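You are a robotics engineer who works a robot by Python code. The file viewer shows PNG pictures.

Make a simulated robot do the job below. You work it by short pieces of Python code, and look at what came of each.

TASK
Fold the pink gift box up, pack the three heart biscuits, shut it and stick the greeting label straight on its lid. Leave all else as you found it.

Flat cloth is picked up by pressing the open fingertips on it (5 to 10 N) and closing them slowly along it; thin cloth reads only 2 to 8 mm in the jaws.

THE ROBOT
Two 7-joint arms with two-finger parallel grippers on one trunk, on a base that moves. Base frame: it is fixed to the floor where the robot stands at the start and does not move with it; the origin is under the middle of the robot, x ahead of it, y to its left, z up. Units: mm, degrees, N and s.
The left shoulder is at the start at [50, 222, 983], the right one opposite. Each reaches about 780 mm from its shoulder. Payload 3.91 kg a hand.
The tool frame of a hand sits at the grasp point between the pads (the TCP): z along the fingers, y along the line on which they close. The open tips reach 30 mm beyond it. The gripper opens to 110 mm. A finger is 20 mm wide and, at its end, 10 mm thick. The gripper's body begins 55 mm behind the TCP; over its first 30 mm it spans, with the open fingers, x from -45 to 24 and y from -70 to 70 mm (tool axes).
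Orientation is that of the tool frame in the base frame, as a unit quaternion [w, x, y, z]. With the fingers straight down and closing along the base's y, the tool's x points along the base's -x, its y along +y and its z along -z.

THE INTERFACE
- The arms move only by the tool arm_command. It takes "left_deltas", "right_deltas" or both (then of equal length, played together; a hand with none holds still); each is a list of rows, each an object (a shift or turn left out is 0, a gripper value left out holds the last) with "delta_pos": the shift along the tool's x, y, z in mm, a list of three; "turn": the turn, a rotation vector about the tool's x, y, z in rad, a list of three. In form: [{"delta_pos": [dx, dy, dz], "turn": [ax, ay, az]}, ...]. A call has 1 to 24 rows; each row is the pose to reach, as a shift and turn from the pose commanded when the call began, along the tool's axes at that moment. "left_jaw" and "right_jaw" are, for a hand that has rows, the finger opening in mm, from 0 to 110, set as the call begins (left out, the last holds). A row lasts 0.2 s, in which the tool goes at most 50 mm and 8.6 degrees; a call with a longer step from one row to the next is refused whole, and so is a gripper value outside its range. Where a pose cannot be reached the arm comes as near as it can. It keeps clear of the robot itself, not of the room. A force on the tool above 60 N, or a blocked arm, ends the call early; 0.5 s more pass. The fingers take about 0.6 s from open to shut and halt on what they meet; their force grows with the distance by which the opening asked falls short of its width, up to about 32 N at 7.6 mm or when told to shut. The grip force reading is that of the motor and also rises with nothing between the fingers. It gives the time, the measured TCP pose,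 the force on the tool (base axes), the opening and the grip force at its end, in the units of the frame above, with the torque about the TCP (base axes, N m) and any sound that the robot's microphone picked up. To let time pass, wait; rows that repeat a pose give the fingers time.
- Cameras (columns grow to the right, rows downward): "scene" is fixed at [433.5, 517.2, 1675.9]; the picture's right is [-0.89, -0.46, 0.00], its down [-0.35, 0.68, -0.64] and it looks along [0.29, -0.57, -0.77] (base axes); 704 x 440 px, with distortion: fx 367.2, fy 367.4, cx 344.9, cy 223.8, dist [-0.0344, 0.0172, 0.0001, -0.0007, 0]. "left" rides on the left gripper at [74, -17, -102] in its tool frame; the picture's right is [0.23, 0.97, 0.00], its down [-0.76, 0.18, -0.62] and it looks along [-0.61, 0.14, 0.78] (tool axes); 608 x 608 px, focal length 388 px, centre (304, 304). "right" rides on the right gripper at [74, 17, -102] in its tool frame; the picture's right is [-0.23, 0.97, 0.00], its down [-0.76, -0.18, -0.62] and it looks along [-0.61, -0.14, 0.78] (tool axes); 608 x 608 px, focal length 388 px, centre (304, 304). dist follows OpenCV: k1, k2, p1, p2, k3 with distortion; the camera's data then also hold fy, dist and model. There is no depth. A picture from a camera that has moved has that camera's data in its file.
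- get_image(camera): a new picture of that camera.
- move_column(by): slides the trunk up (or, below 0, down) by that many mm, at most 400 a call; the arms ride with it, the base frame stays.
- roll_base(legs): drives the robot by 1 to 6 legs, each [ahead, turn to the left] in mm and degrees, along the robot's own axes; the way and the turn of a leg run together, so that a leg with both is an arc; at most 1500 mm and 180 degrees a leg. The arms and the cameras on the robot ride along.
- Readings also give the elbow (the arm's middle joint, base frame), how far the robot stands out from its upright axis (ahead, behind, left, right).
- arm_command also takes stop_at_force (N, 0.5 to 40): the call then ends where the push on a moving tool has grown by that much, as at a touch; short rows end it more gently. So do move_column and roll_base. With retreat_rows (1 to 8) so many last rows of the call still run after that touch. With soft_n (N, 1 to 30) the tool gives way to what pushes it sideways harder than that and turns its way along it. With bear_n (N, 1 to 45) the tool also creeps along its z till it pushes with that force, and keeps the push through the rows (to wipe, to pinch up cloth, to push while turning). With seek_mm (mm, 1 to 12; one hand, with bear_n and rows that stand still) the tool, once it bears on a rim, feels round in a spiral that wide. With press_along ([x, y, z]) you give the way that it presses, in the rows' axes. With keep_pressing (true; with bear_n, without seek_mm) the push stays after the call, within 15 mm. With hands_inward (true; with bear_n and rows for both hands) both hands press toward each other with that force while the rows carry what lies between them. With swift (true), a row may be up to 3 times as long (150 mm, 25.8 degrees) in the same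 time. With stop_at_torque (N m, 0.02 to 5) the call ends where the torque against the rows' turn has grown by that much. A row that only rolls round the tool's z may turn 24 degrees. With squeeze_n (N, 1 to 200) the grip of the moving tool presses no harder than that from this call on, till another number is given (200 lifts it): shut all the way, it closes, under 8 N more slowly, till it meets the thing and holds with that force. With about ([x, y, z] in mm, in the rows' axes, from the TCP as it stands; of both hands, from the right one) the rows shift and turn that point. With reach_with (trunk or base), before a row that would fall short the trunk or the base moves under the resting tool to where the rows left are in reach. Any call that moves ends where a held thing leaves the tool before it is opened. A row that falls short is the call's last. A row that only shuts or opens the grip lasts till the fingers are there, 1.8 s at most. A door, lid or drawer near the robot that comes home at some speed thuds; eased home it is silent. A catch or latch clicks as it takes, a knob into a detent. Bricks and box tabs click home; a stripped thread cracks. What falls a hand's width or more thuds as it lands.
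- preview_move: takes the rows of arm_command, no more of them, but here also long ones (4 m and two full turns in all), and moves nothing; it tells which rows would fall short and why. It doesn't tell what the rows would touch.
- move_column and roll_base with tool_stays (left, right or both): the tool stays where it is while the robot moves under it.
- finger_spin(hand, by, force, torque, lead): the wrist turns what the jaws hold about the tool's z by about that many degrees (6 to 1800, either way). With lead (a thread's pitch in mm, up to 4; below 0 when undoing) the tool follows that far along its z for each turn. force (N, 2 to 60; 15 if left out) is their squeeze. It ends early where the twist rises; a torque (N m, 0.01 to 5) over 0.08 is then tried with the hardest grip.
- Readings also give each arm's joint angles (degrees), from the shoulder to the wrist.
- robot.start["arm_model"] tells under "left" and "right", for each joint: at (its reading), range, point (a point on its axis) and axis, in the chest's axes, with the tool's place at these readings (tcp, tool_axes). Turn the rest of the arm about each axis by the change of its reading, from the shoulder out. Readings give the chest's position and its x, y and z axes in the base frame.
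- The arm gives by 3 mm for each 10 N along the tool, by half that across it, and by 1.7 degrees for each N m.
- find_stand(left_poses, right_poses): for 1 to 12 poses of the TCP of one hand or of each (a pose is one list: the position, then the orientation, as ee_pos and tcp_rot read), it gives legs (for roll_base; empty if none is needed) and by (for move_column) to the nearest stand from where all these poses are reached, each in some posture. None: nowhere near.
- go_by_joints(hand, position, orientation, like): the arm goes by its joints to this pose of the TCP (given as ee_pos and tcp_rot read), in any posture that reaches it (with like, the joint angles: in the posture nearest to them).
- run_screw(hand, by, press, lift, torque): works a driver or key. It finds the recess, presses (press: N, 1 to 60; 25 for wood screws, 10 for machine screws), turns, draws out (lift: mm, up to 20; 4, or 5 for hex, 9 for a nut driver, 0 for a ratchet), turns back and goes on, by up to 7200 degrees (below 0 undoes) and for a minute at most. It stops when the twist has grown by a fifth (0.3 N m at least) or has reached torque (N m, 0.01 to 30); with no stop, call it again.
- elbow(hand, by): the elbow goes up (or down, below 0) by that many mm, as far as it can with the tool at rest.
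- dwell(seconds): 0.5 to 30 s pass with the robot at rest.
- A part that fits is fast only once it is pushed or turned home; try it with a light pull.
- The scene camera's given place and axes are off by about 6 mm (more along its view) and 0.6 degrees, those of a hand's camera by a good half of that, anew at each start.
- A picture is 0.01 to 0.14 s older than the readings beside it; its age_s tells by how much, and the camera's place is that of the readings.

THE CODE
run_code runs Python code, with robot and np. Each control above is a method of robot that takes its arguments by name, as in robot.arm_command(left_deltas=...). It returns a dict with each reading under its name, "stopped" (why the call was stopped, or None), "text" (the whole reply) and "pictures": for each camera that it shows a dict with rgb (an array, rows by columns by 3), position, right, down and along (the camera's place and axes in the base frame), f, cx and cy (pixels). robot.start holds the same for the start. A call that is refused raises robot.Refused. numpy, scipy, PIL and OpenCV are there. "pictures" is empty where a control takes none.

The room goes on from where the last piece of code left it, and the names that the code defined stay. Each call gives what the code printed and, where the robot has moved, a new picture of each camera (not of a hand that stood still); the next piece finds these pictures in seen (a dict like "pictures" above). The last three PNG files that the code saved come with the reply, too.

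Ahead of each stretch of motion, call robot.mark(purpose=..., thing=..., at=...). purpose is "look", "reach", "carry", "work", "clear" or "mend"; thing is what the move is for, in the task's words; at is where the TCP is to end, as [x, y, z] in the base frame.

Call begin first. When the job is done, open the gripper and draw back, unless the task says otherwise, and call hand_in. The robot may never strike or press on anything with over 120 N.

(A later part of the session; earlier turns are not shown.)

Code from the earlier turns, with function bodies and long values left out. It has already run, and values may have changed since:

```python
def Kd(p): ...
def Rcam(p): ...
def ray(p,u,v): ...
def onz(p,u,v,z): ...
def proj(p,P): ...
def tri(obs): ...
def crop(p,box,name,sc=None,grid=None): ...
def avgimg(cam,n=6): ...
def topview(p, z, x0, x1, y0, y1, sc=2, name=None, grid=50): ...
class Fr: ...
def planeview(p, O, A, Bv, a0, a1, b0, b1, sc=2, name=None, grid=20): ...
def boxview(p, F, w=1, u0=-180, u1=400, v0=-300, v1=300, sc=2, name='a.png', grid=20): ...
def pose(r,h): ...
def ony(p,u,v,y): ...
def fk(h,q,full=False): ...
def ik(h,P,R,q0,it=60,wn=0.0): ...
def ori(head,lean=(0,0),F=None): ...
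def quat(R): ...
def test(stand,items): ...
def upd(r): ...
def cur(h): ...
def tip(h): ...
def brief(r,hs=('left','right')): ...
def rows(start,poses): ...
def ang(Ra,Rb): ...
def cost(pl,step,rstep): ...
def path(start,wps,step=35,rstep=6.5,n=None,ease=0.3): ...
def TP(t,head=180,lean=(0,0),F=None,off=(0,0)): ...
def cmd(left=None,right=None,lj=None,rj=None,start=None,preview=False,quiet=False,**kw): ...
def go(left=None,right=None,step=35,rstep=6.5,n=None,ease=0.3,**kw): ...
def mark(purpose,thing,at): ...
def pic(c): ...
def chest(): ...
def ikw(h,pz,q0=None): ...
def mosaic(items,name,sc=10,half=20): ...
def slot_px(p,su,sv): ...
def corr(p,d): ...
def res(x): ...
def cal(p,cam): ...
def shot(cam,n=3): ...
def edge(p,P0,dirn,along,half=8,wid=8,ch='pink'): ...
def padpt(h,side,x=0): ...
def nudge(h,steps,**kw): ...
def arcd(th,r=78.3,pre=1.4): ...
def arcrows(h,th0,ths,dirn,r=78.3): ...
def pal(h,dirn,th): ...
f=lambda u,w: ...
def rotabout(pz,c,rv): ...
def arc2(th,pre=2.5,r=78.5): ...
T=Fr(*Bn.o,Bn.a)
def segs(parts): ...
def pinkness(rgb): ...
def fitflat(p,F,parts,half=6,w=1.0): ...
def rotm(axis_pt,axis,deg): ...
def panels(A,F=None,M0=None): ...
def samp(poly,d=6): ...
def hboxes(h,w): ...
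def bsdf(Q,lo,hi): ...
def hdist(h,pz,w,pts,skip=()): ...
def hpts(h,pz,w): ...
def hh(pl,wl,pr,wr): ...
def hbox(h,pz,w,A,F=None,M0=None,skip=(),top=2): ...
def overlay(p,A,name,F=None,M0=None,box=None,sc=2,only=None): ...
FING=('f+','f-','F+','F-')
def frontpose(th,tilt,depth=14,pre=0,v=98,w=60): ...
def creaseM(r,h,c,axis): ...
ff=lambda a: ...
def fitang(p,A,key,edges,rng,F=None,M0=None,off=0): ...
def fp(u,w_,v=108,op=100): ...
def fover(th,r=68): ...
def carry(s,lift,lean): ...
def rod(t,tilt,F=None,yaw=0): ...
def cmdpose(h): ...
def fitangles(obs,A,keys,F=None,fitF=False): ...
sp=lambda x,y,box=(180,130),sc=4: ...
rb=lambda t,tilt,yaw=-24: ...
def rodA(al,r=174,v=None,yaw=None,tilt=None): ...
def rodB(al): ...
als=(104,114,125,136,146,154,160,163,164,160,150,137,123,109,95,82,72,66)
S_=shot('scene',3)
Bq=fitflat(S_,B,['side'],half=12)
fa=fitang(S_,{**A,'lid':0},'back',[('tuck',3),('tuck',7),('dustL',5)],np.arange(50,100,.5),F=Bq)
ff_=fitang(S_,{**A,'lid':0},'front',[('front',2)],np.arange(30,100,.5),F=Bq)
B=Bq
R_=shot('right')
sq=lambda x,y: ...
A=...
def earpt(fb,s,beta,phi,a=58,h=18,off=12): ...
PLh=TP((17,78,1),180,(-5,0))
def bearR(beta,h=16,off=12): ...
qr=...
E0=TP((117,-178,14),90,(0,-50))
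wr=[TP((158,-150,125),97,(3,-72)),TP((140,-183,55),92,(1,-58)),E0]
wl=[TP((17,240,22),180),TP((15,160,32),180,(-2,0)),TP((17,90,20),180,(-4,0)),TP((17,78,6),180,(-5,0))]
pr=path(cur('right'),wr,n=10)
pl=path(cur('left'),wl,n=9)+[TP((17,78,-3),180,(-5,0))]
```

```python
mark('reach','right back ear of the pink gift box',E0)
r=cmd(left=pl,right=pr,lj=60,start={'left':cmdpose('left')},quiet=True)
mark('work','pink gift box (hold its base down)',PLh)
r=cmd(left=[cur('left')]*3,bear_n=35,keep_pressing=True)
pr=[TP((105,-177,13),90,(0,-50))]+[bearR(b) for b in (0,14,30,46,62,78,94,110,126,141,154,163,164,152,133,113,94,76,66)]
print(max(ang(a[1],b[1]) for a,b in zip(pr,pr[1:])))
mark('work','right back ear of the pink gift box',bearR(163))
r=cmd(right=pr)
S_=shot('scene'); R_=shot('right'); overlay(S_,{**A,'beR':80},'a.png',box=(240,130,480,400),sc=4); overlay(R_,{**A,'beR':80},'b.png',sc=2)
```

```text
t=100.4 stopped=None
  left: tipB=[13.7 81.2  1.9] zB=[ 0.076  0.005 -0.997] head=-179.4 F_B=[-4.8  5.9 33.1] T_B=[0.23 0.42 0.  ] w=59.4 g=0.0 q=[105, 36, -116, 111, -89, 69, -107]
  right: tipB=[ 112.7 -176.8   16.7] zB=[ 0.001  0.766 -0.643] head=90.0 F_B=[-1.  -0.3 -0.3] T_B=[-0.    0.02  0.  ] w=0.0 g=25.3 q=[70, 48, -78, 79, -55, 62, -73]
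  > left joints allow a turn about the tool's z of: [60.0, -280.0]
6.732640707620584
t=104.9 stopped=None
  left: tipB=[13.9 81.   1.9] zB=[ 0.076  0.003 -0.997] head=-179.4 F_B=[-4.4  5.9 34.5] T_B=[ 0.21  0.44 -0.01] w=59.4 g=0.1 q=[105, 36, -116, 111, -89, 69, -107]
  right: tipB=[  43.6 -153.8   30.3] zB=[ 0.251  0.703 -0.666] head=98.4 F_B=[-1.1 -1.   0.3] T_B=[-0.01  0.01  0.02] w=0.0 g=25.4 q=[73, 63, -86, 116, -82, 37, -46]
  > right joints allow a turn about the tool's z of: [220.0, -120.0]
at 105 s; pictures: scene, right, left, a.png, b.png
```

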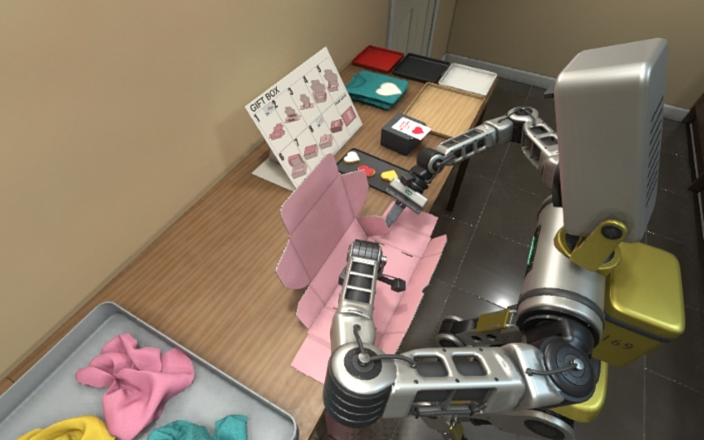

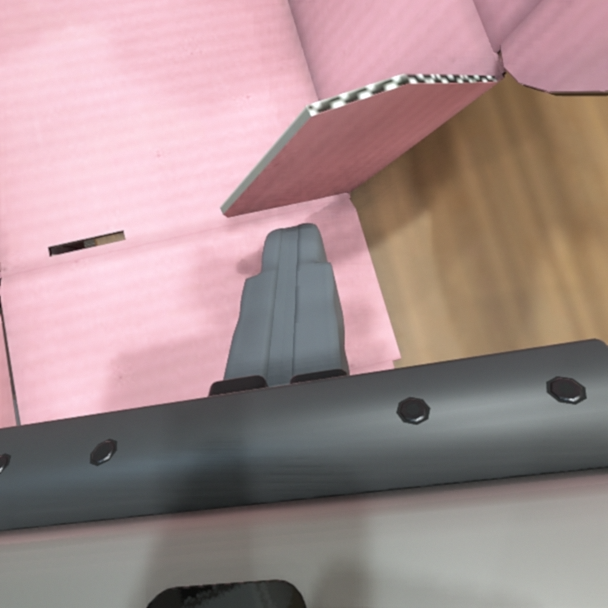

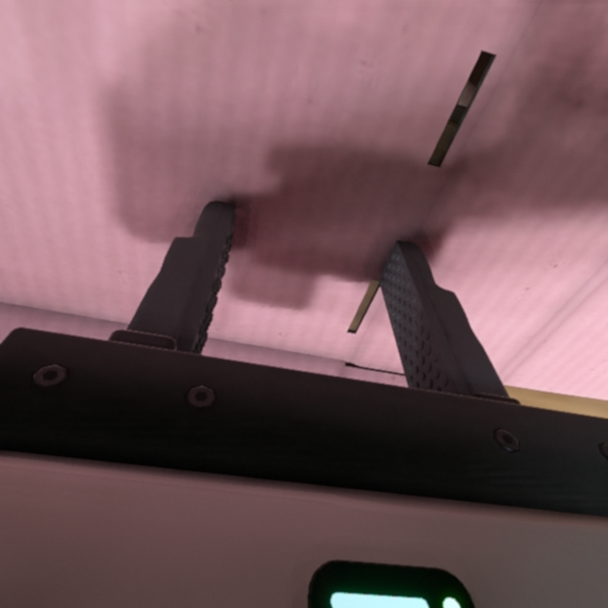

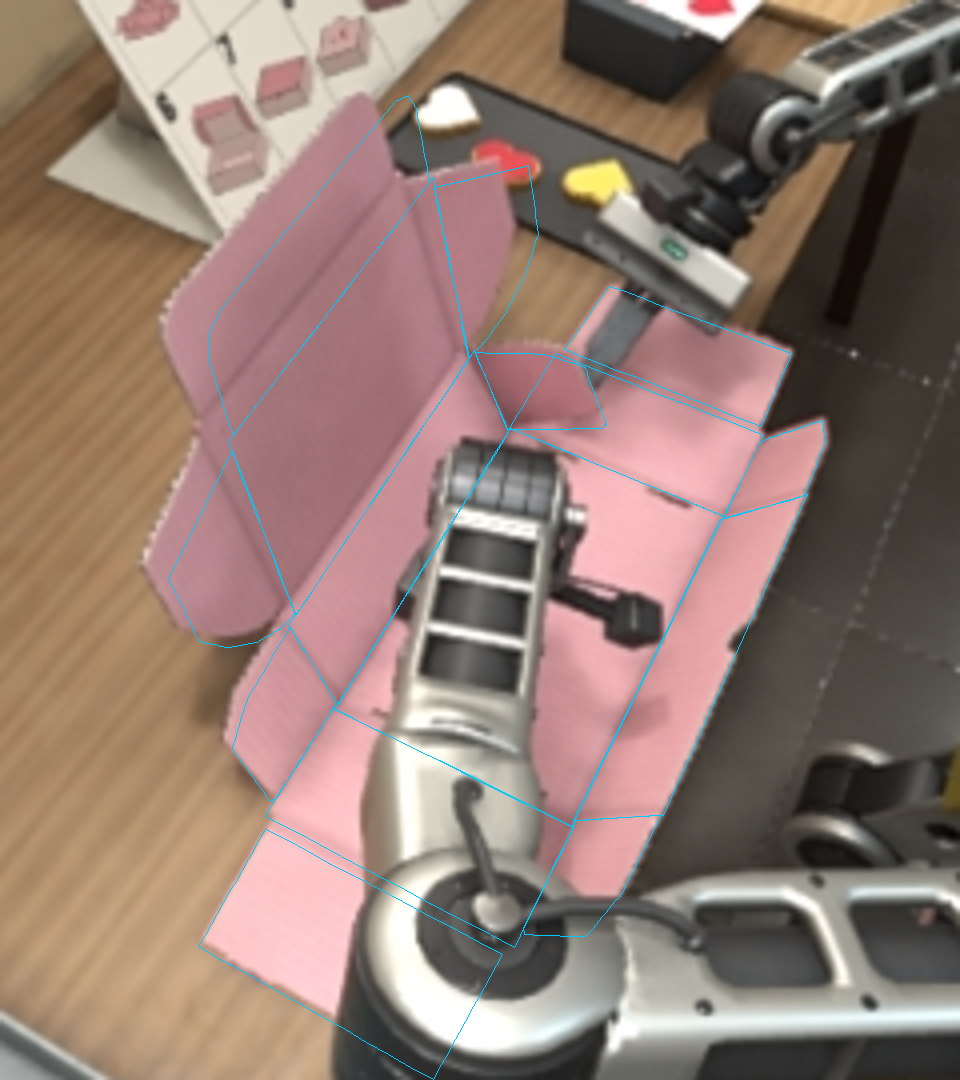

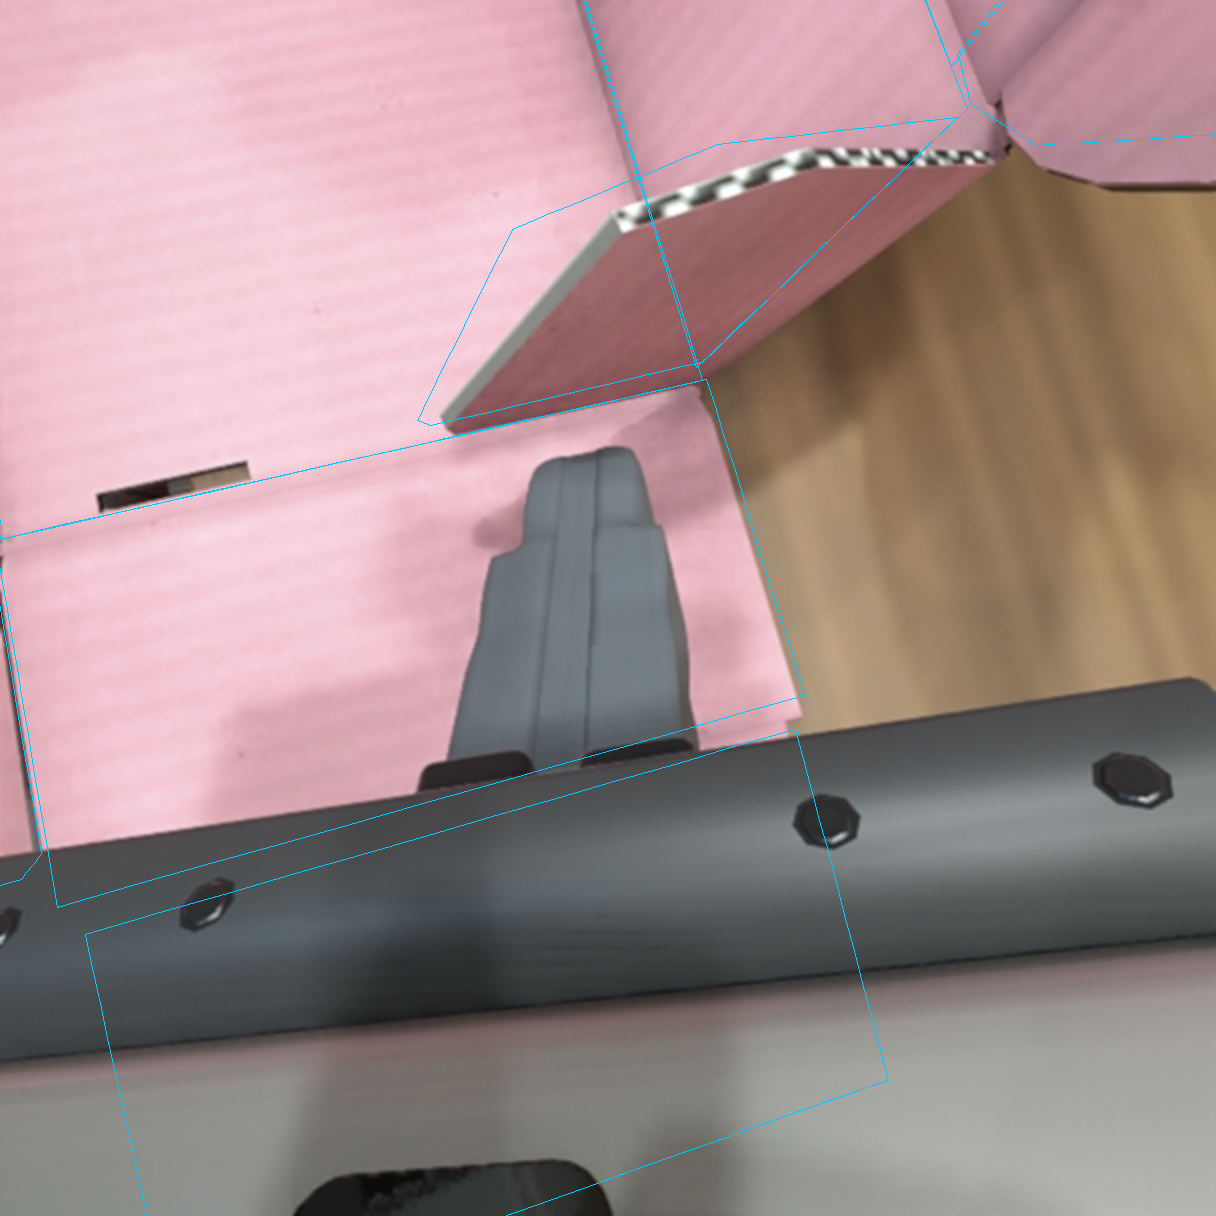

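```python
s2=lambda x,y: sp(x,y,(240,130))
A,_=fitangles([(R_,'beR',3,(310,110)),(R_,'beR',4,(404,79)),(R_,'beR',5,(498,78)),(R_,'beR',2,(224,210)),(S_,'lid',2,s2(197,421)),(S_,'dustL',5,s2(143,561)),(S_,'dustR',5,s2(498,161))],{**A,'beR':80},['back','lid','beR','dustR'])
def pegF(th,r=62,lean=0,v=-104):
    """closed fingers (heading 90) pushing the front wall with the far finger's outer tip edge"""
    t=np.radians(th); c=np.array([-79.5-r*np.cos(t)-1.5*np.sin(t),v,r*np.sin(t)-1.5*np.cos(t)])
    return TP(c,90,(lean,0),off=(0,9))
F0=pegF(46,64,-18)
wr=[TP((10,-160,62),95,(-14,-40)),TP((-70,-135,96),92,(-12,-20)),TP((-140,-110,88),90,(-16,-5)),TP((-152,-104,58),90,(-18,0)),F0]
pr=path(cur('right'),wr,n=12); qr=None
for b in pr: qr,e,_=ikw('right',b,qr); print(B.inv(b[0]+30*b[1][:,2]).round(),hbox('right',b,0,A,top=2),hh(cur('left'),60,b,0),qr.round(),round(e,1))
def pegS(th): return pegF(th,np.interp(th,[46,90,176],[64,62,66]),np.interp(th,[46,90,130],[-18,-8,0]))
for th in (60,80,100,120,140,160,176):
    b=pegS(th); print(th,B.inv(b[0]+30*b[1][:,2]).round(),hbox('right',b,0,{**A,'front':th},top=3),hh(cur('left'),60,b,0),hbox('left',cur('left'),60,{**A,'front':th},top=2))
```

```text
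{'back': np.float64(60.3), 'lid': np.float64(14.3), 'beR': np.float64(75.7), 'dustR': np.float64(25.4)} [] res [ -0.5   2.1   3.   -6.7  -1.9 -14.    1.2   1.3  -0.7   3.4  -1.    2.2
   0.2  -0.3]
[  31. -157.   44.] beR/f-:11.0 sideR/f-:34.4 (np.float64(164.9), 'body') [ 70.  64. -81. 119. -85.  43. -44.] 0.0
[  17. -159.   57.] beR/f+:15.4 sideR/f-:47.6 (np.float64(164.2), 'body') [ 70.  65. -77. 122. -87.  48. -41.] 0.0
[   1. -160.   68.] beR/f+:29.9 sideR/f-:59.1 (np.float64(163.4), 'body') [ 71.  65. -74. 126. -90.  54. -36.] 0.0
[ -18. -156.   79.] beR/f+:47.9 sideR/f-:71.8 (np.float64(158.4), 'body') [ 75.  63. -74. 131. -93.  61. -27.] 0.0
[ -40. -147.   90.] beR/f+:68.0 feR/f-:76.5 (np.float64(148.8), 'wrist') [ 81.  59. -76. 135. -94.  68. -16.] 0.0
[ -64. -137.   96.] feR/f-:61.2 front/f-:64.8 (np.float64(124.1), 'wrist') [ 90.  54. -81. 138. -94.  74.  -6.] 0.0
[ -92. -128.   95.] feR/f-:40.2 front/f-:42.0 (np.float64(108.2), 'wrist') [ 99.  47. -88. 142. -95.  76.   7.] 0.0
[-120. -118.   92.] front/f-:27.9 feR/f-:28.9 (np.float64(105.5), 'wrist') [107.  37. -94. 144. -94.  78.  20.] 7.2
[-139. -110.   88.] front/f+:28.5 feR/f+:30.2 (np.float64(103.2), 'cam') [114.  27. -97. 144. -92.  78.  30.] 10.2
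[-150. -105.   71.] front/f+:17.5 feR/f+:19.9 (np.float64(87.7), 'cam') [ 115.   19. -101.  144.  -94.   78.   38.] 9.3
[-150. -104.   53.] front/f+:13.6 feR/f+:15.5 (np.float64(76.9), 'cam') [ 113.   15. -105.  144.  -98.   79.   41.] 5.1
[-134. -104.   42.] front/f+:1.2 feR/f+:6.3 (np.float64(62.7), 'cam') [ 110.   17. -106.  143. -102.   79.   37.] 0.0
60 [-121. -104.   52.] front/f+:-3.3 feR/f+:6.0 base/f+:62.9 (np.float64(56.3), 'cam') base/f-:1.2 sideL/f+:3.0
80 [-101. -104.   60.] front/f+:0.5 feR/f+:6.0 base/f+:62.4 (np.float64(54.5), 'brk') base/f-:1.2 sideL/f+:3.0
100 [ -79. -104.   61.] front/f+:0.7 feR/f+:6.2 base/f-:60.4 (np.float64(43.1), 'wrist') base/f-:1.2 sideL/f+:3.0
120 [ -58. -104.   55.] front/f+:0.9 feR/f+:6.3 base/f-:55.0 (np.float64(33.8), 'body') base/f-:1.2 sideL/f+:3.0
140 [ -40. -104.   42.] front/f+:0.9 feR/f+:6.2 base/f+:42.5 (np.float64(20.7), 'body') base/f-:1.2 sideL/f+:3.0
160 [ -28. -104.   24.] front/f+:1.4 feR/f+:6.1 beR/body:21.5 (np.float64(14.4), 'body') base/f-:1.2 sideL/f+:3.0
176 [ -23. -104.    6.] front/f+:1.4 beR/body:3.5 base/f+:6.1 (np.float64(14.4), 'body') base/f-:1.2 sideL/f+:3.0
at 105 s; pictures: none, as the robot has not moved
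```

```python
def pegS(th): return pegF(th,np.interp(th,[46,90,176],[64,62,66]),np.interp(th,[46,90,130],[-6,-4,0]))
wr=[TP((10,-160,62),95,(-12,-40)),TP((-70,-135,92),92,(-7,-20)),TP((-135,-108,84),90,(-5,-4)),TP((-149,-104,58),90,(-6,0)),pegS(44)]
pr=path(cur('right'),wr,n=11); qr=None
for b in pr[5:]: qr,e,_=ikw('right',b,qr); print(hbox('right',b,0,A,top=1),qr.round(),round(e,1))
mark('reach','front wall of the pink gift box',pr[-1])
pr2=[pegS(t) for t in (56,72,90,108,126,143,158,169,175,177)]
r=cmd(right=pr+pr2[:1],quiet=True)
mark('work','front wall of the pink gift box',pr2[-1])
r=cmd(right=pr2[1:]+[pegS(t) for t in (177,170,155,137,118,100,84,70)])
R_=shot('right'); S_=shot('scene')
fa=fitang(S_,A,'front',[('front',2)],np.arange(55,100,.5)); print(fa,fitang(R_,A,'front',[('front',2)],np.arange(55,100,.5)))
overlay(S_,{**A,'front':fa[0][0]},'a.png',box=(240,130,480,400),sc=4); overlay(R_,{**A,'front':fa[0][0]},'b.png',sc=1)
```

```text
feR/f-:50.3 [ 95.  50. -87. 135. -88.  74.  -5.] 0.0
feR/f-:31.2 [102.  42. -91. 137. -87.  76.   6.] 0.0
front/f-:23.9 [107.  34. -95. 138. -84.  77.  14.] 0.0
front/f+:18.4 [110.  27. -98. 138. -83.  77.  20.] 0.0
front/f+:11.3 [ 108.   22. -101.  138.  -87.   78.   25.] 0.0
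front/f+:-0.5 [ 105.   23. -102.  136.  -90.   78.   23.] 0.0
t=111.9 stopped=None
  left: tipB=[14.3 82.2  0.9] zB=[ 0.08   0.001 -0.997] head=-179.2 F_B=[-4.   4.7 34.9] T_B=[0.19 0.37 0.1 ] w=59.6 g=0.0 q=[105, 36, -116, 111, -89, 69, -107]
  right: tipB=[-109.8 -100.4   57.4] zB=[ 0.085  0.004 -0.996] head=90.2 F_B=[ 0.2 -0.3 -0.5] T_B=[0.01 0.01 0.01] w=0.0 g=25.1 q=[100, 26, -96, 131, -88, 84, 15]
  > right joints allow a turn about the tool's z of: [160.0, -180.0]
[(82.0, 384), (95.5, 35), (71.5, 7)] [(83.0, 83), (81.5, 81), (85.0, 24)]
at 112 s; pictures: scene, right, a.png, b.png
```

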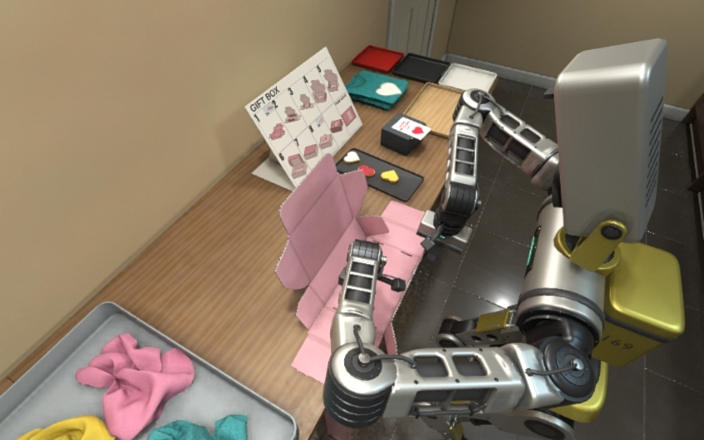

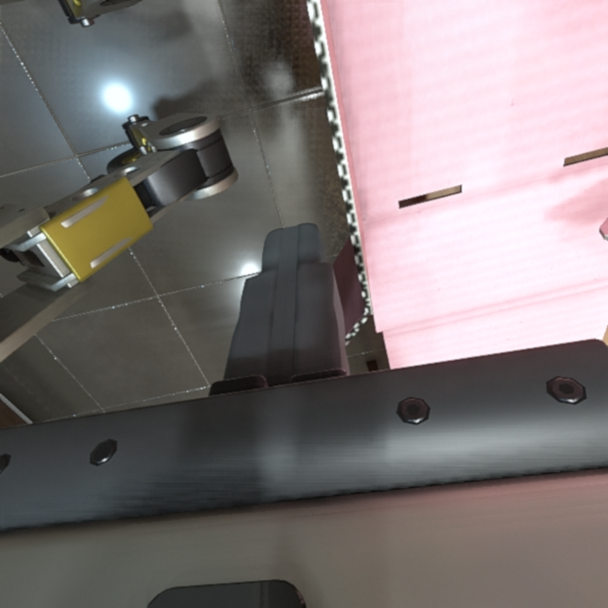

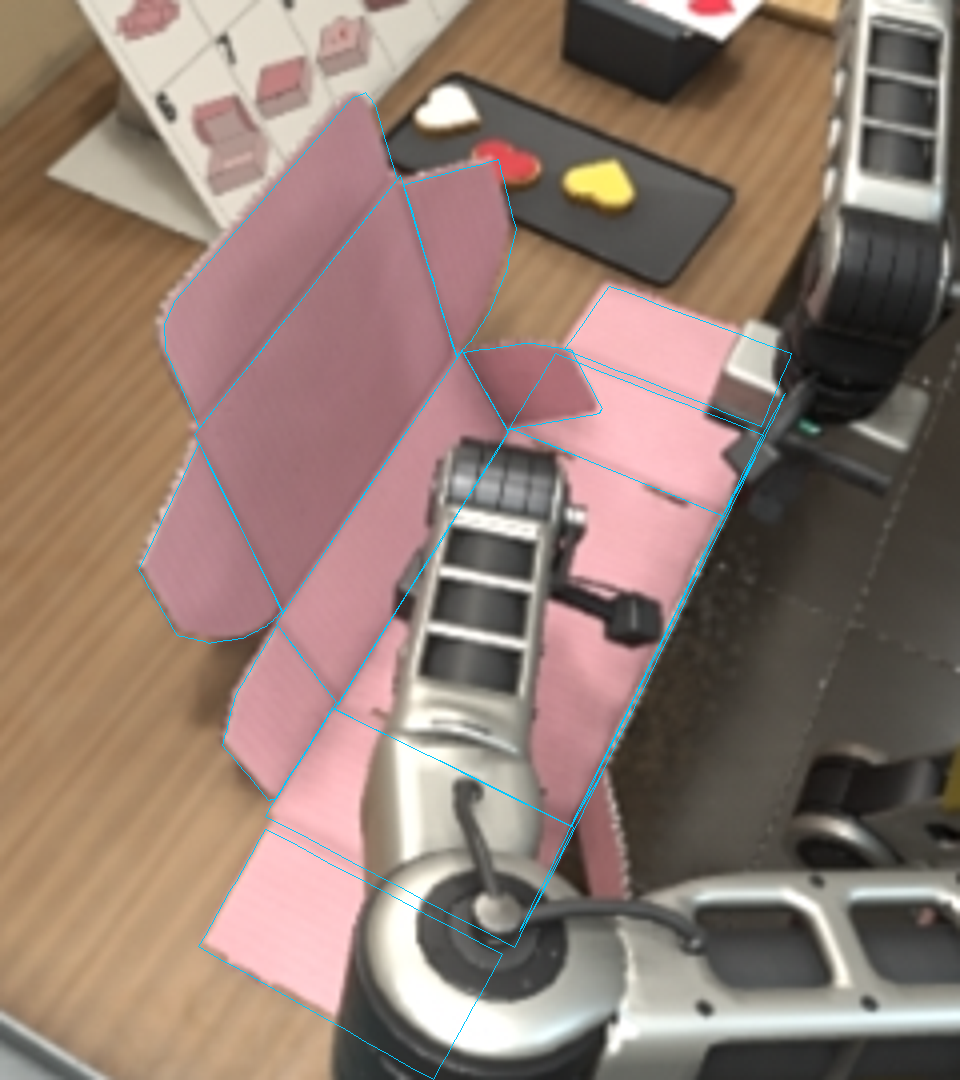

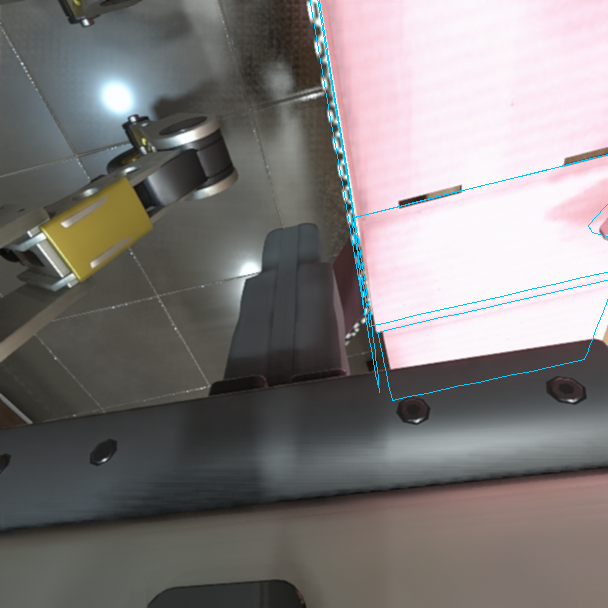

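```python
A['front']=82.
crop(R_,(300,220,420,380),'a.png',7,10)
print(fitang(R_,A,'feR',[('feR',4)],np.arange(-70,20,1.)),fitang(S_,A,'feL',[('feL',4)],np.arange(-70,20,1.)))
overlay(R_,{**A,'feR':-25},'b.png',box=(300,220,420,380),sc=7,only=('feR','front'))
overlay(S_,{**A,'feL':-25},'c.png',box=(350,300,430,380),sc=10,only=('feL','front'))
```

```text
[(11.0, 243), (-15.0, 78), (-8.0, 47)] [(-46.0, 272), (5.0, 105), (-10.0, 95)]
at 112 s; pictures: a.png, b.png, c.png
```

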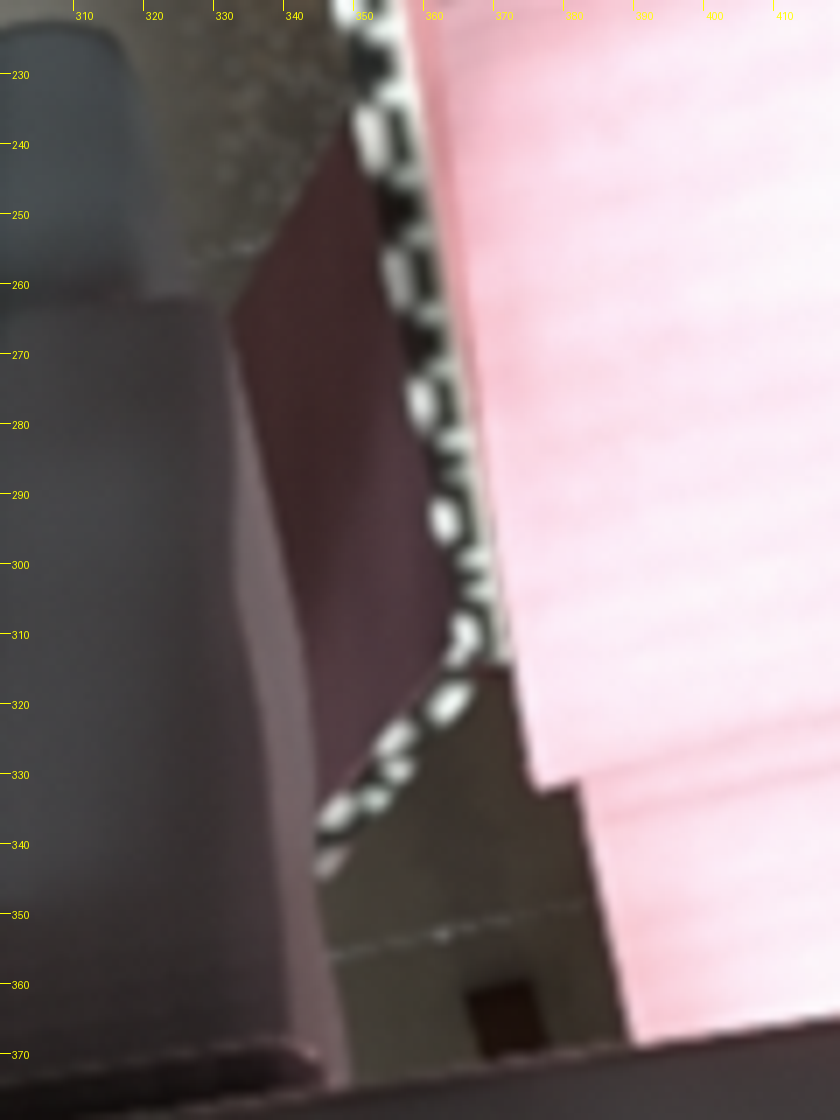

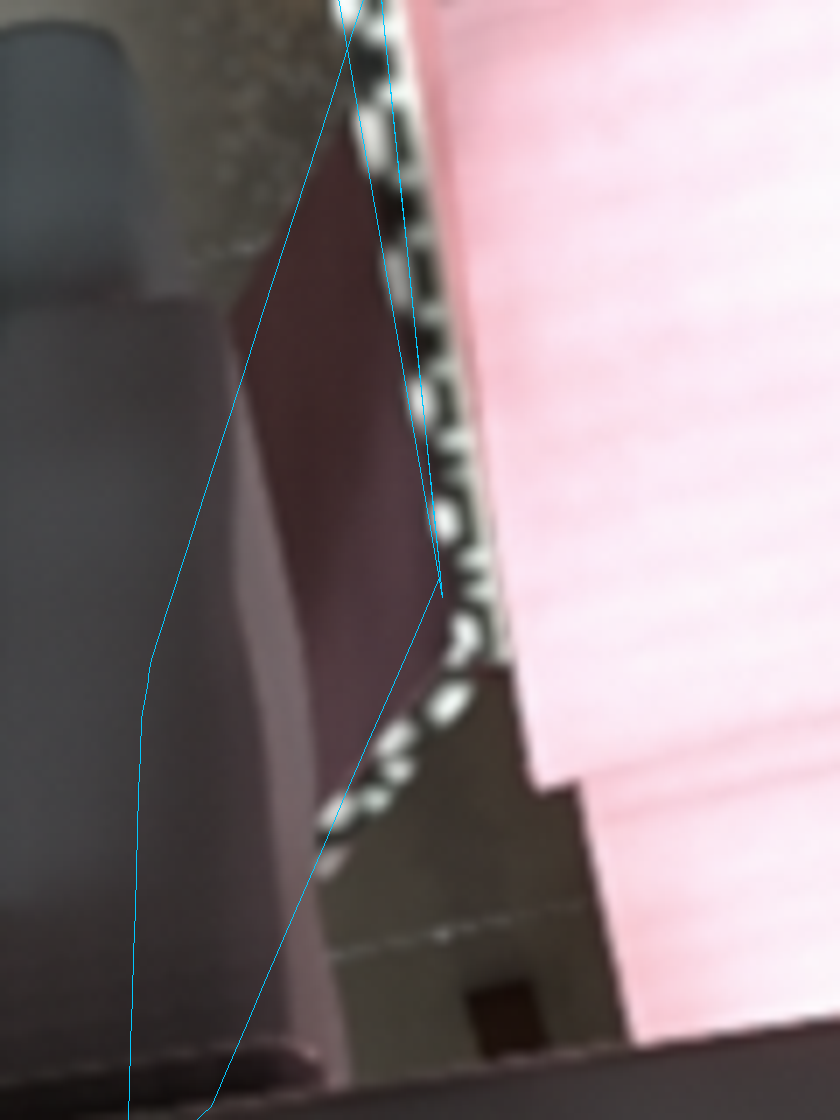

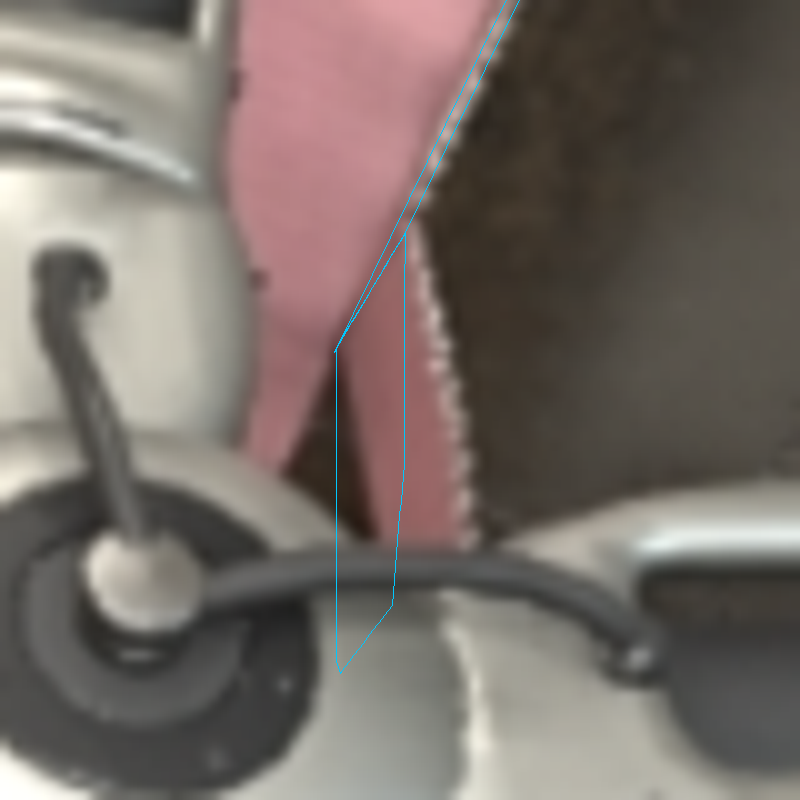

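```python
A.update(feR=-38.,feL=-40.)
def fearR(beta,op,phi=5,h=16,a=56):
    b=np.radians(beta); hu=10 if op==0 else 5
    off=1.5+hu*abs(np.cos(b))+10*abs(np.sin(b))
    return TP(earpt(-1,-1,beta,phi,a,h,off),90,(np.interp(beta,[-50,0,70],[-5,-8,0]),0),off=(0,0 if op==0 else op/2+5))
pa=path(cur('right'),[TP((-134,-116,34),90,(-5,0)),fearR(-58,0)],n=3,ease=0.1)+[fearR(b,0) for b in (-40,-20,0,20,40,58,72)]
PP=TP((-78,-70,20),90,(0,0))
pb=[fearR(76,28),fearR(80,70),fearR(88,84),fearR(104,84),fearR(122,84),fearR(140,84)]
qr=None
for b,op,be in [(x,0,be) for x,be in zip(pa,(-38,-38,-38,-38,-20,0,20,40,58,72))]+[(x,op,be) for x,op,be in zip(pb,(28,70,84,84,84,84),(76,80,88,104,122,140))]+[(PP,9,174)]:
    qr,e,_=ikw('right',b,qr); print(be,B.inv(b[0]+30*b[1][:,2]).round(),hbox('right',b,op,{**A,'feR':be,'front':85 if be<170 else 90},top=3),hh(cur('left'),60,b,op),qr[3].round(),round(e,1))
```

```text
-38 [-128. -109.   44.] feR/F+:23.4 front/F+:28.3 sideR/f+:58.4 (np.float64(55.5), 'cam') 135.0 0.0
-38 [-135. -121.   28.] feR/F+:22.3 front/F+:37.0 sideR/f+:52.5 (np.float64(66.9), 'cam') 138.0 0.0
-38 [-136. -137.   11.] feR/F+:14.7 front/body:23.2 sideR/f+:46.9 (np.float64(82.6), 'cam') 140.0 0.0
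-38 [-129. -153.   12.] feR/F+:-0.5 front/body:25.3 sideR/f+:39.8 (np.float64(97.8), 'cam') 141.0 0.0
-20 [-113. -168.   13.] feR/F+:-2.3 sideR/f+:26.6 front/body:33.9 (np.float64(107.1), 'body') 140.0 0.0
0 [ -92. -176.   15.] feR/F+:-2.8 sideR/f+:16.4 inR/f+:28.5 (np.float64(102.6), 'body') 138.0 0.0
20 [ -75. -178.   16.] feR/F+:-2.7 sideR/f-:15.8 inR/f-:26.7 (np.float64(94.5), 'body') 133.0 0.0
40 [ -57. -173.   18.] feR/F+:-2.7 sideR/f-:17.5 inR/f-:31.1 (np.float64(85.0), 'body') 127.0 0.0
58 [ -42. -163.   19.] feR/F+:-2.0 sideR/f-:19.2 beR/body:27.1 (np.float64(74.3), 'body') 121.0 0.0
72 [ -32. -151.   20.] feR/F+:-0.9 beR/body:19.5 sideR/f+:20.2 (np.float64(62.4), 'body') 117.0 0.0
76 [ -49. -146.   20.] feR/F+:-0.6 front/F-:16.4 sideR/f+:20.4 (np.float64(57.4), 'body') 120.0 0.0
80 [ -68. -142.   21.] feR/F+:-0.1 front/F-:20.5 sideR/f+:20.6 (np.float64(54.8), 'body') 124.0 0.0
88 [ -73. -134.   21.] feR/F+:1.2 base/f+:20.8 sideR/f+:20.8 (np.float64(48.3), 'body') 124.0 0.0
104 [ -71. -118.   21.] feR/f+:2.0 base/f+:20.9 sideR/f+:20.9 (np.float64(33.7), 'body') 122.0 0.0
122 [ -74. -101.   21.] feR/f+:2.0 base/f+:20.7 sideR/f+:24.1 (np.float64(22.1), 'body') 120.0 0.0
140 [-83. -85.  20.] feR/f+:1.7 base/f+:19.9 front/body:27.4 (np.float64(23.5), 'wrist') 120.0 0.0
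174 [-78. -70.  20.] feR/f+:-0.2 front/f-:3.0 base/f+:20.0 (np.float64(8.4), 'wrist') 117.0 0.0
at 112 s; pictures: none, as the robot has not moved
```

```python
PP=TP((-78,-73,20),90,(0,0))
mark('work','right front ear of the pink gift box',PP)
r=cmd(right=pa,quiet=True)
r=cmd(right=pb,rj=84)
R_=cal(pic('right'),'right'); overlay(R_,{**A,'feR':140},'a.png',sc=1)
r=cmd(right=[TP((-80,-77,20),90),PP,PP],rj=9)
R_=cal(pic('right'),'right'); overlay(R_,{**A,'feR':174,'front':90},'b.png',sc=1)
r=cmd(right=[TP((-80,-77,20),90),fearR(140,84),fearR(122,84),fearR(103,84),fearR(84,84),fearR(64,84)],rj=84)
R_=shot('right'); S_=shot('scene')
print(fitang(R_,A,'front',[('front',2)],np.arange(55,100,.5)))
overlay(R_,{**A,'feR':80},'c.png',sc=2)
```

```text
t=116.0 stopped=None
  left: tipB=[14.4 82.1  0.9] zB=[ 0.08   0.001 -0.997] head=-179.2 F_B=[-5.3  4.3 35.2] T_B=[0.2  0.38 0.09] w=59.6 g=0.1 q=[105, 36, -116, 111, -89, 69, -107]
  right: tipB=[-81.8 -86.5  20.5] zB=[ 0.009 -0.006 -1.   ] head=89.7 F_B=[ 0.4 -2.   0.9] T_B=[-0.01 -0.04 -0.02] w=84.4 g=0.6 q=[97, 23, -100, 120, -89, 81, 8]
  > right joints allow a turn about the tool's z of: [160.0, -180.0]
t=116.8 stopped=None
  left: tipB=[14.2 81.9  0.9] zB=[ 0.078  0.003 -0.997] head=-179.7 F_B=[-5.  5. 37.] T_B=[ 0.19  0.42 -0.11] w=59.8 g=0.2 q=[105, 36, -116, 111, -89, 69, -107]
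  right: tipB=[-75.3 -74.2  21.1] zB=[-0.007 -0.001 -1.   ] head=89.7 F_B=[ 3.8 -9.2  0.2] T_B=[-0.03 -0.24 -0.12] w=10.8 g=7.0 q=[96, 21, -100, 117, -88, 81, 7]
  > right joints allow a turn about the tool's z of: [160.0, -180.0]
t=118.6 stopped=None
  left: tipB=[14.2 81.9  0.9] zB=[ 0.08   0.001 -0.997] head=-179.7 F_B=[-4.3  3.8 35.9] T_B=[ 0.17  0.38 -0.1 ] w=59.8 g=0.2 q=[105, 36, -116, 111, -89, 69, -107]
  right: tipB=[ -84.1 -151.6   18.5] zB=[ 0.013  0.004 -1.   ] head=90.2 F_B=[0.6 0.3 0.6] T_B=[-0.02 -0.01  0.01] w=84.2 g=0.0 q=[98, 37, -103, 129, -91, 80, 2]
  > right joints allow a turn about the tool's z of: [170.0, -170.0]
[(82.0, 49), (81.0, 34), (79.5, 26)]
at 119 s; pictures: scene, right, a.png, b.png, c.png
```

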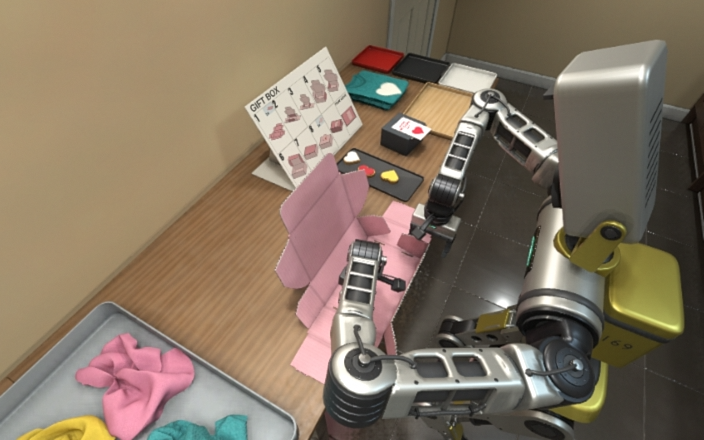

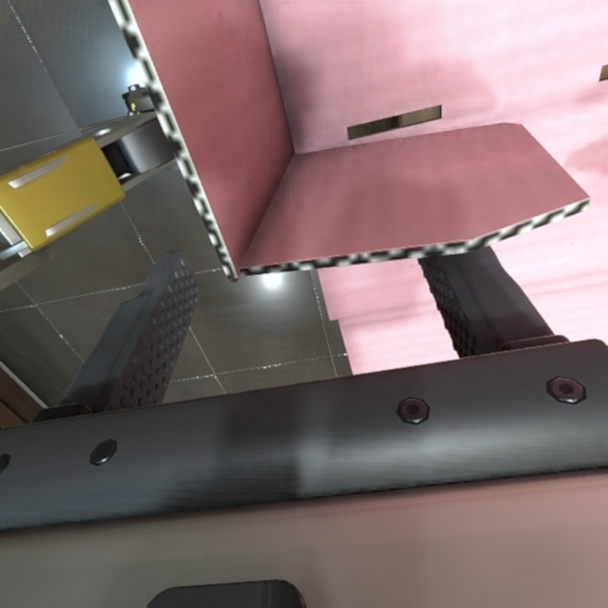

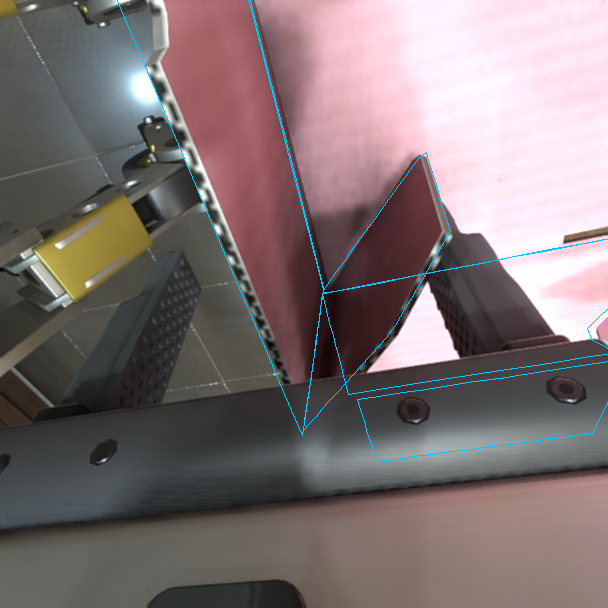

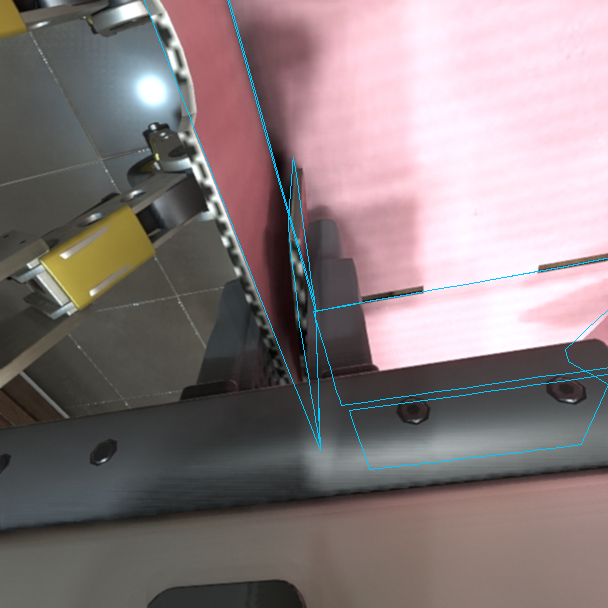

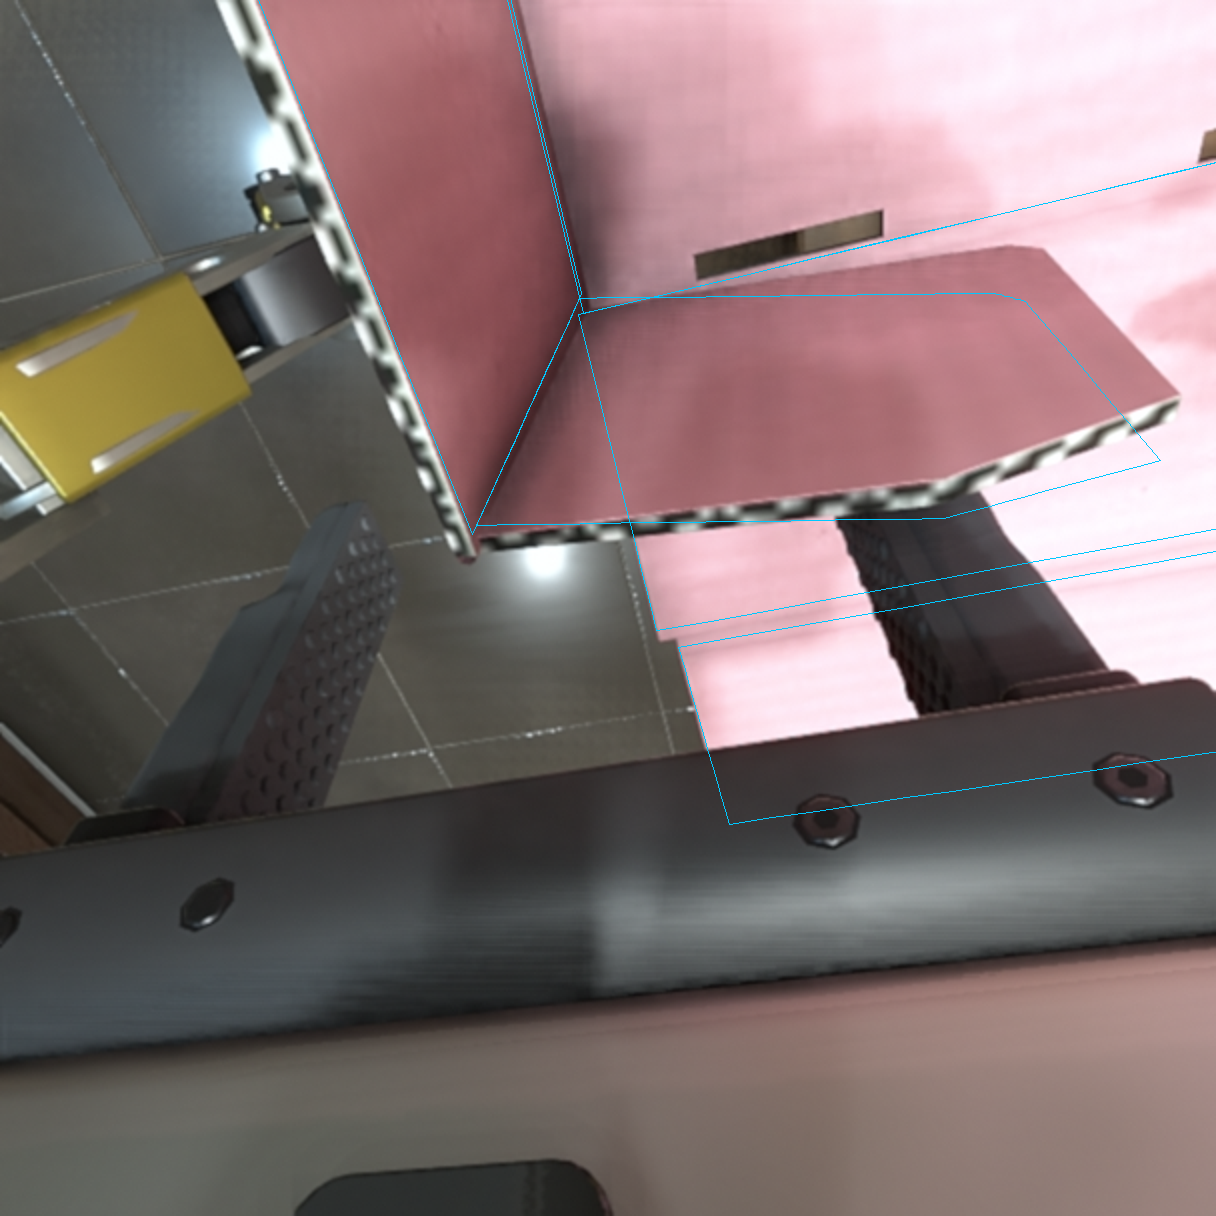

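```python
A.update(front=81.,feR=87.,beR=78.)
def sidepose(s,psi,tilt,depth=14,R=158.5,u=-68,op=50):
    """outer pad under the free edge of side flap s (+1 left,-1 right); tilt = outward lean of the hand"""
    t=np.radians(psi); k=np.radians(tilt)
    c=np.array([u,s*(123.5+R*np.cos(t)+3*np.sin(t)),1.5+R*np.sin(t)-3*np.cos(t)])
    return TP(c+depth*np.array([0,-s*np.sin(k),-np.cos(k)]),180,(0,s*tilt),off=(0,s*(op/2+.4)))
s0=sidepose(-1,0,25,15,R=168)
wr=[TP((-82,-190,30),105,(0,-4)),TP((-74,-255,36),155,(0,-16)),(s0[0]+B.D(0,-5,26),s0[1]),s0]
pr=path(cur('right'),wr,n=15,ease=0.25); qr=None
print(max(ang(a[1],b[1]) for a,b in zip(pr,pr[1:])))
def tabledist(h,pz,w):
    Q=T.inv(hpts(h,pz,w)); return round(float(np.min(np.where(Q[:,0]>-42,Q[:,2]+1.4,np.where(Q[:,2]<-1.4,-42-Q[:,0],np.hypot(Q[:,0]+42,Q[:,2]+1.4))))),1)
for i,b in enumerate(pr): qr,e,_=ikw('right',b,qr); print(hbox('right',b,84 if i==0 else 50,A,top=2),tabledist('right',b,50),qr.round(),round(e,1))
for psi,tl,dp in ((10,25,15),(30,25,16),(50,22,18),(70,12,26),(82,2,36)):
    b=sidepose(-1,psi,tl,dp); qr,e,_=ikw('right',b,qr); print(psi,hbox('right',b,50,{**A,'sideR':psi},top=2),qr.round(),round(e,1))
PS=TP((-68,-125,118),180,(0,0))
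for l in (0,15,28):
    b=rotabout(PS,B.P(-68,-122,82),B.D(-l,0,0)); qr,e,_=ikw('right',b,qr); print(l,hh(cur('left'),60,b,3),qr.round(),round(e,1))
cmd(right=pr,preview=True);
```

```text
8.157042985963745
sideR/f+:23.5 feR/F+:28.1 25.6 [  96.   42. -100.  130.  -91.   81.   -6.] 0.0
sideR/f+:27.5 inR/f+:36.6 29.5 [ 96.  46. -99. 131. -90.  81. -14.] 0.0
sideR/f+:30.0 inR/f+:33.3 31.9 [ 95.  50. -98. 132. -90.  81. -23.] 0.0
sideR/f+:31.7 inR/f+:32.3 33.7 [ 94.  54. -96. 133. -90.  81. -32.] 0.0
inR/f+:33.5 sideR/f+:34.2 35.7 [ 92.  58. -94. 134. -90.  80. -42.] 0.0
inR/f-:34.4 sideR/f+:37.1 37.9 [ 90.  62. -92. 134. -90.  80. -54.] 0.0
inR/f-:32.5 sideR/f+:40.4 39.9 [ 88.  66. -89. 134. -89.  79. -65.] 0.0
inR/f-:30.8 sideR/f+:43.9 41.6 [ 85.  69. -87. 133. -88.  78. -77.] 0.0
inR/f-:28.6 sideR/f+:47.2 43.3 [ 83.  72. -85. 132. -86.  77. -89.] 0.0
inR/f-:26.9 sideR/f+:50.5 43.9 [  80.   74.  -82.  131.  -84.   76. -100.] 0.0
inR/f-:25.5 sideR/f+:53.0 38.5 [  77.   76.  -79.  131.  -83.   75. -110.] 0.0
inR/f-:22.8 sideR/f+:53.7 31.5 [  73.   78.  -77.  129.  -82.   73. -119.] 0.0
inR/f-:18.5 sideR/f+:52.4 24.5 [  69.   79.  -74.  128.  -81.   71. -127.] 0.0
inR/f-:12.6 sideR/f+:49.5 18.2 [  64.   79.  -70.  127.  -80.   70. -135.] 0.0
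inR/f+:6.3 sideR/f+:30.3 16.1 [  59.   77.  -70.  127.  -84.   67. -135.] 0.0
10 inR/f-:-0.9 sideR/f+:30.4 [  61.   76.  -67.  128.  -82.   71. -131.] 0.0
30 inR/f-:0.3 sideR/f+:49.2 [  71.   73.  -65.  130.  -77.   78. -124.] 0.0
50 inR/f-:1.3 sideR/f+:63.0 [  87.   64.  -74.  129.  -73.   81. -113.] 0.0
70 inR/f-:2.0 sideR/f-:55.9 [ 106.   47.  -89.  126.  -72.   82. -100.] 0.0
82 inR/F-:2.3 sideR/f-:46.1 [114.  33. -98. 120. -70.  83. -94.] 0.0
0 (np.float64(89.3), 'body') [ 115.   31. -100.  120.  -70.   83.  -94.] 0.0
15 (np.float64(48.8), 'wrist') [ 122.   16. -108.  112.  -64.   88.  -92.] 0.0
28 (np.float64(16.3), 'wrist') [ 125.    3. -114.  104.  -59.   92.  -93.] 0.0
every row is in reach
at 119 s; pictures: scene
```

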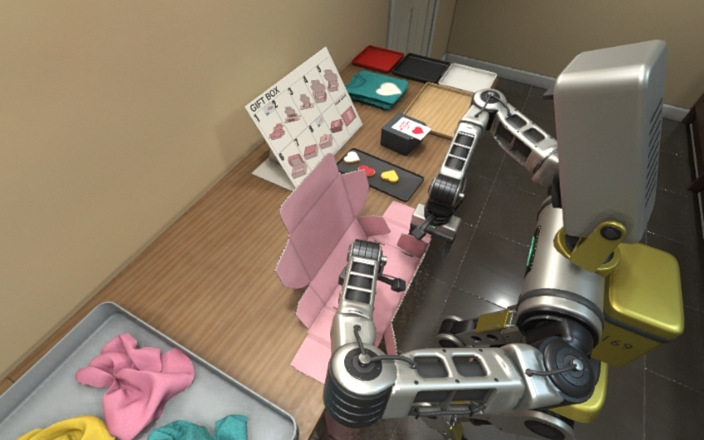

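```python
s0=sidepose(-1,0,25,15,R=168,op=60)
wr=[TP((-82,-190,30),105,(0,-4)),TP((-74,-252,38),155,(0,-16)),(s0[0]+B.D(0,-5,26),s0[1]),s0]
pr=path(cur('right'),wr,n=15,ease=0.25)
mark('reach','right side wall of the pink gift box',s0)
r=cmd(right=pr,rj=60); print(padpt('right',-1))
R_=shot('right'); overlay(R_,A,'a.png',sc=2)
```

```text
t=122.0 stopped=None
  left: tipB=[14.3 81.8  0.9] zB=[ 0.08   0.001 -0.997] head=-179.7 F_B=[-4.3  3.8 35.4] T_B=[ 0.2   0.35 -0.1 ] w=59.8 g=0.2 q=[105, 36, -116, 111, -89, 69, -107]
  right: tipB=[ -69.7 -259.6   -5.7] zB=[-0.002  0.424 -0.906] head=-180.0 F_B=[ 0.2 -0.4  0.1] T_B=[ 0.01  0.03 -0.03] w=60.1 g=0.0 q=[86, 78, -100, 127, -82, 60, -135]
  > right joints allow a turn about the tool's z of: [300.0, -30.0]
[ -69.75319761 -287.15366526  -18.57583009]
at 122 s; pictures: scene, right, a.png
```

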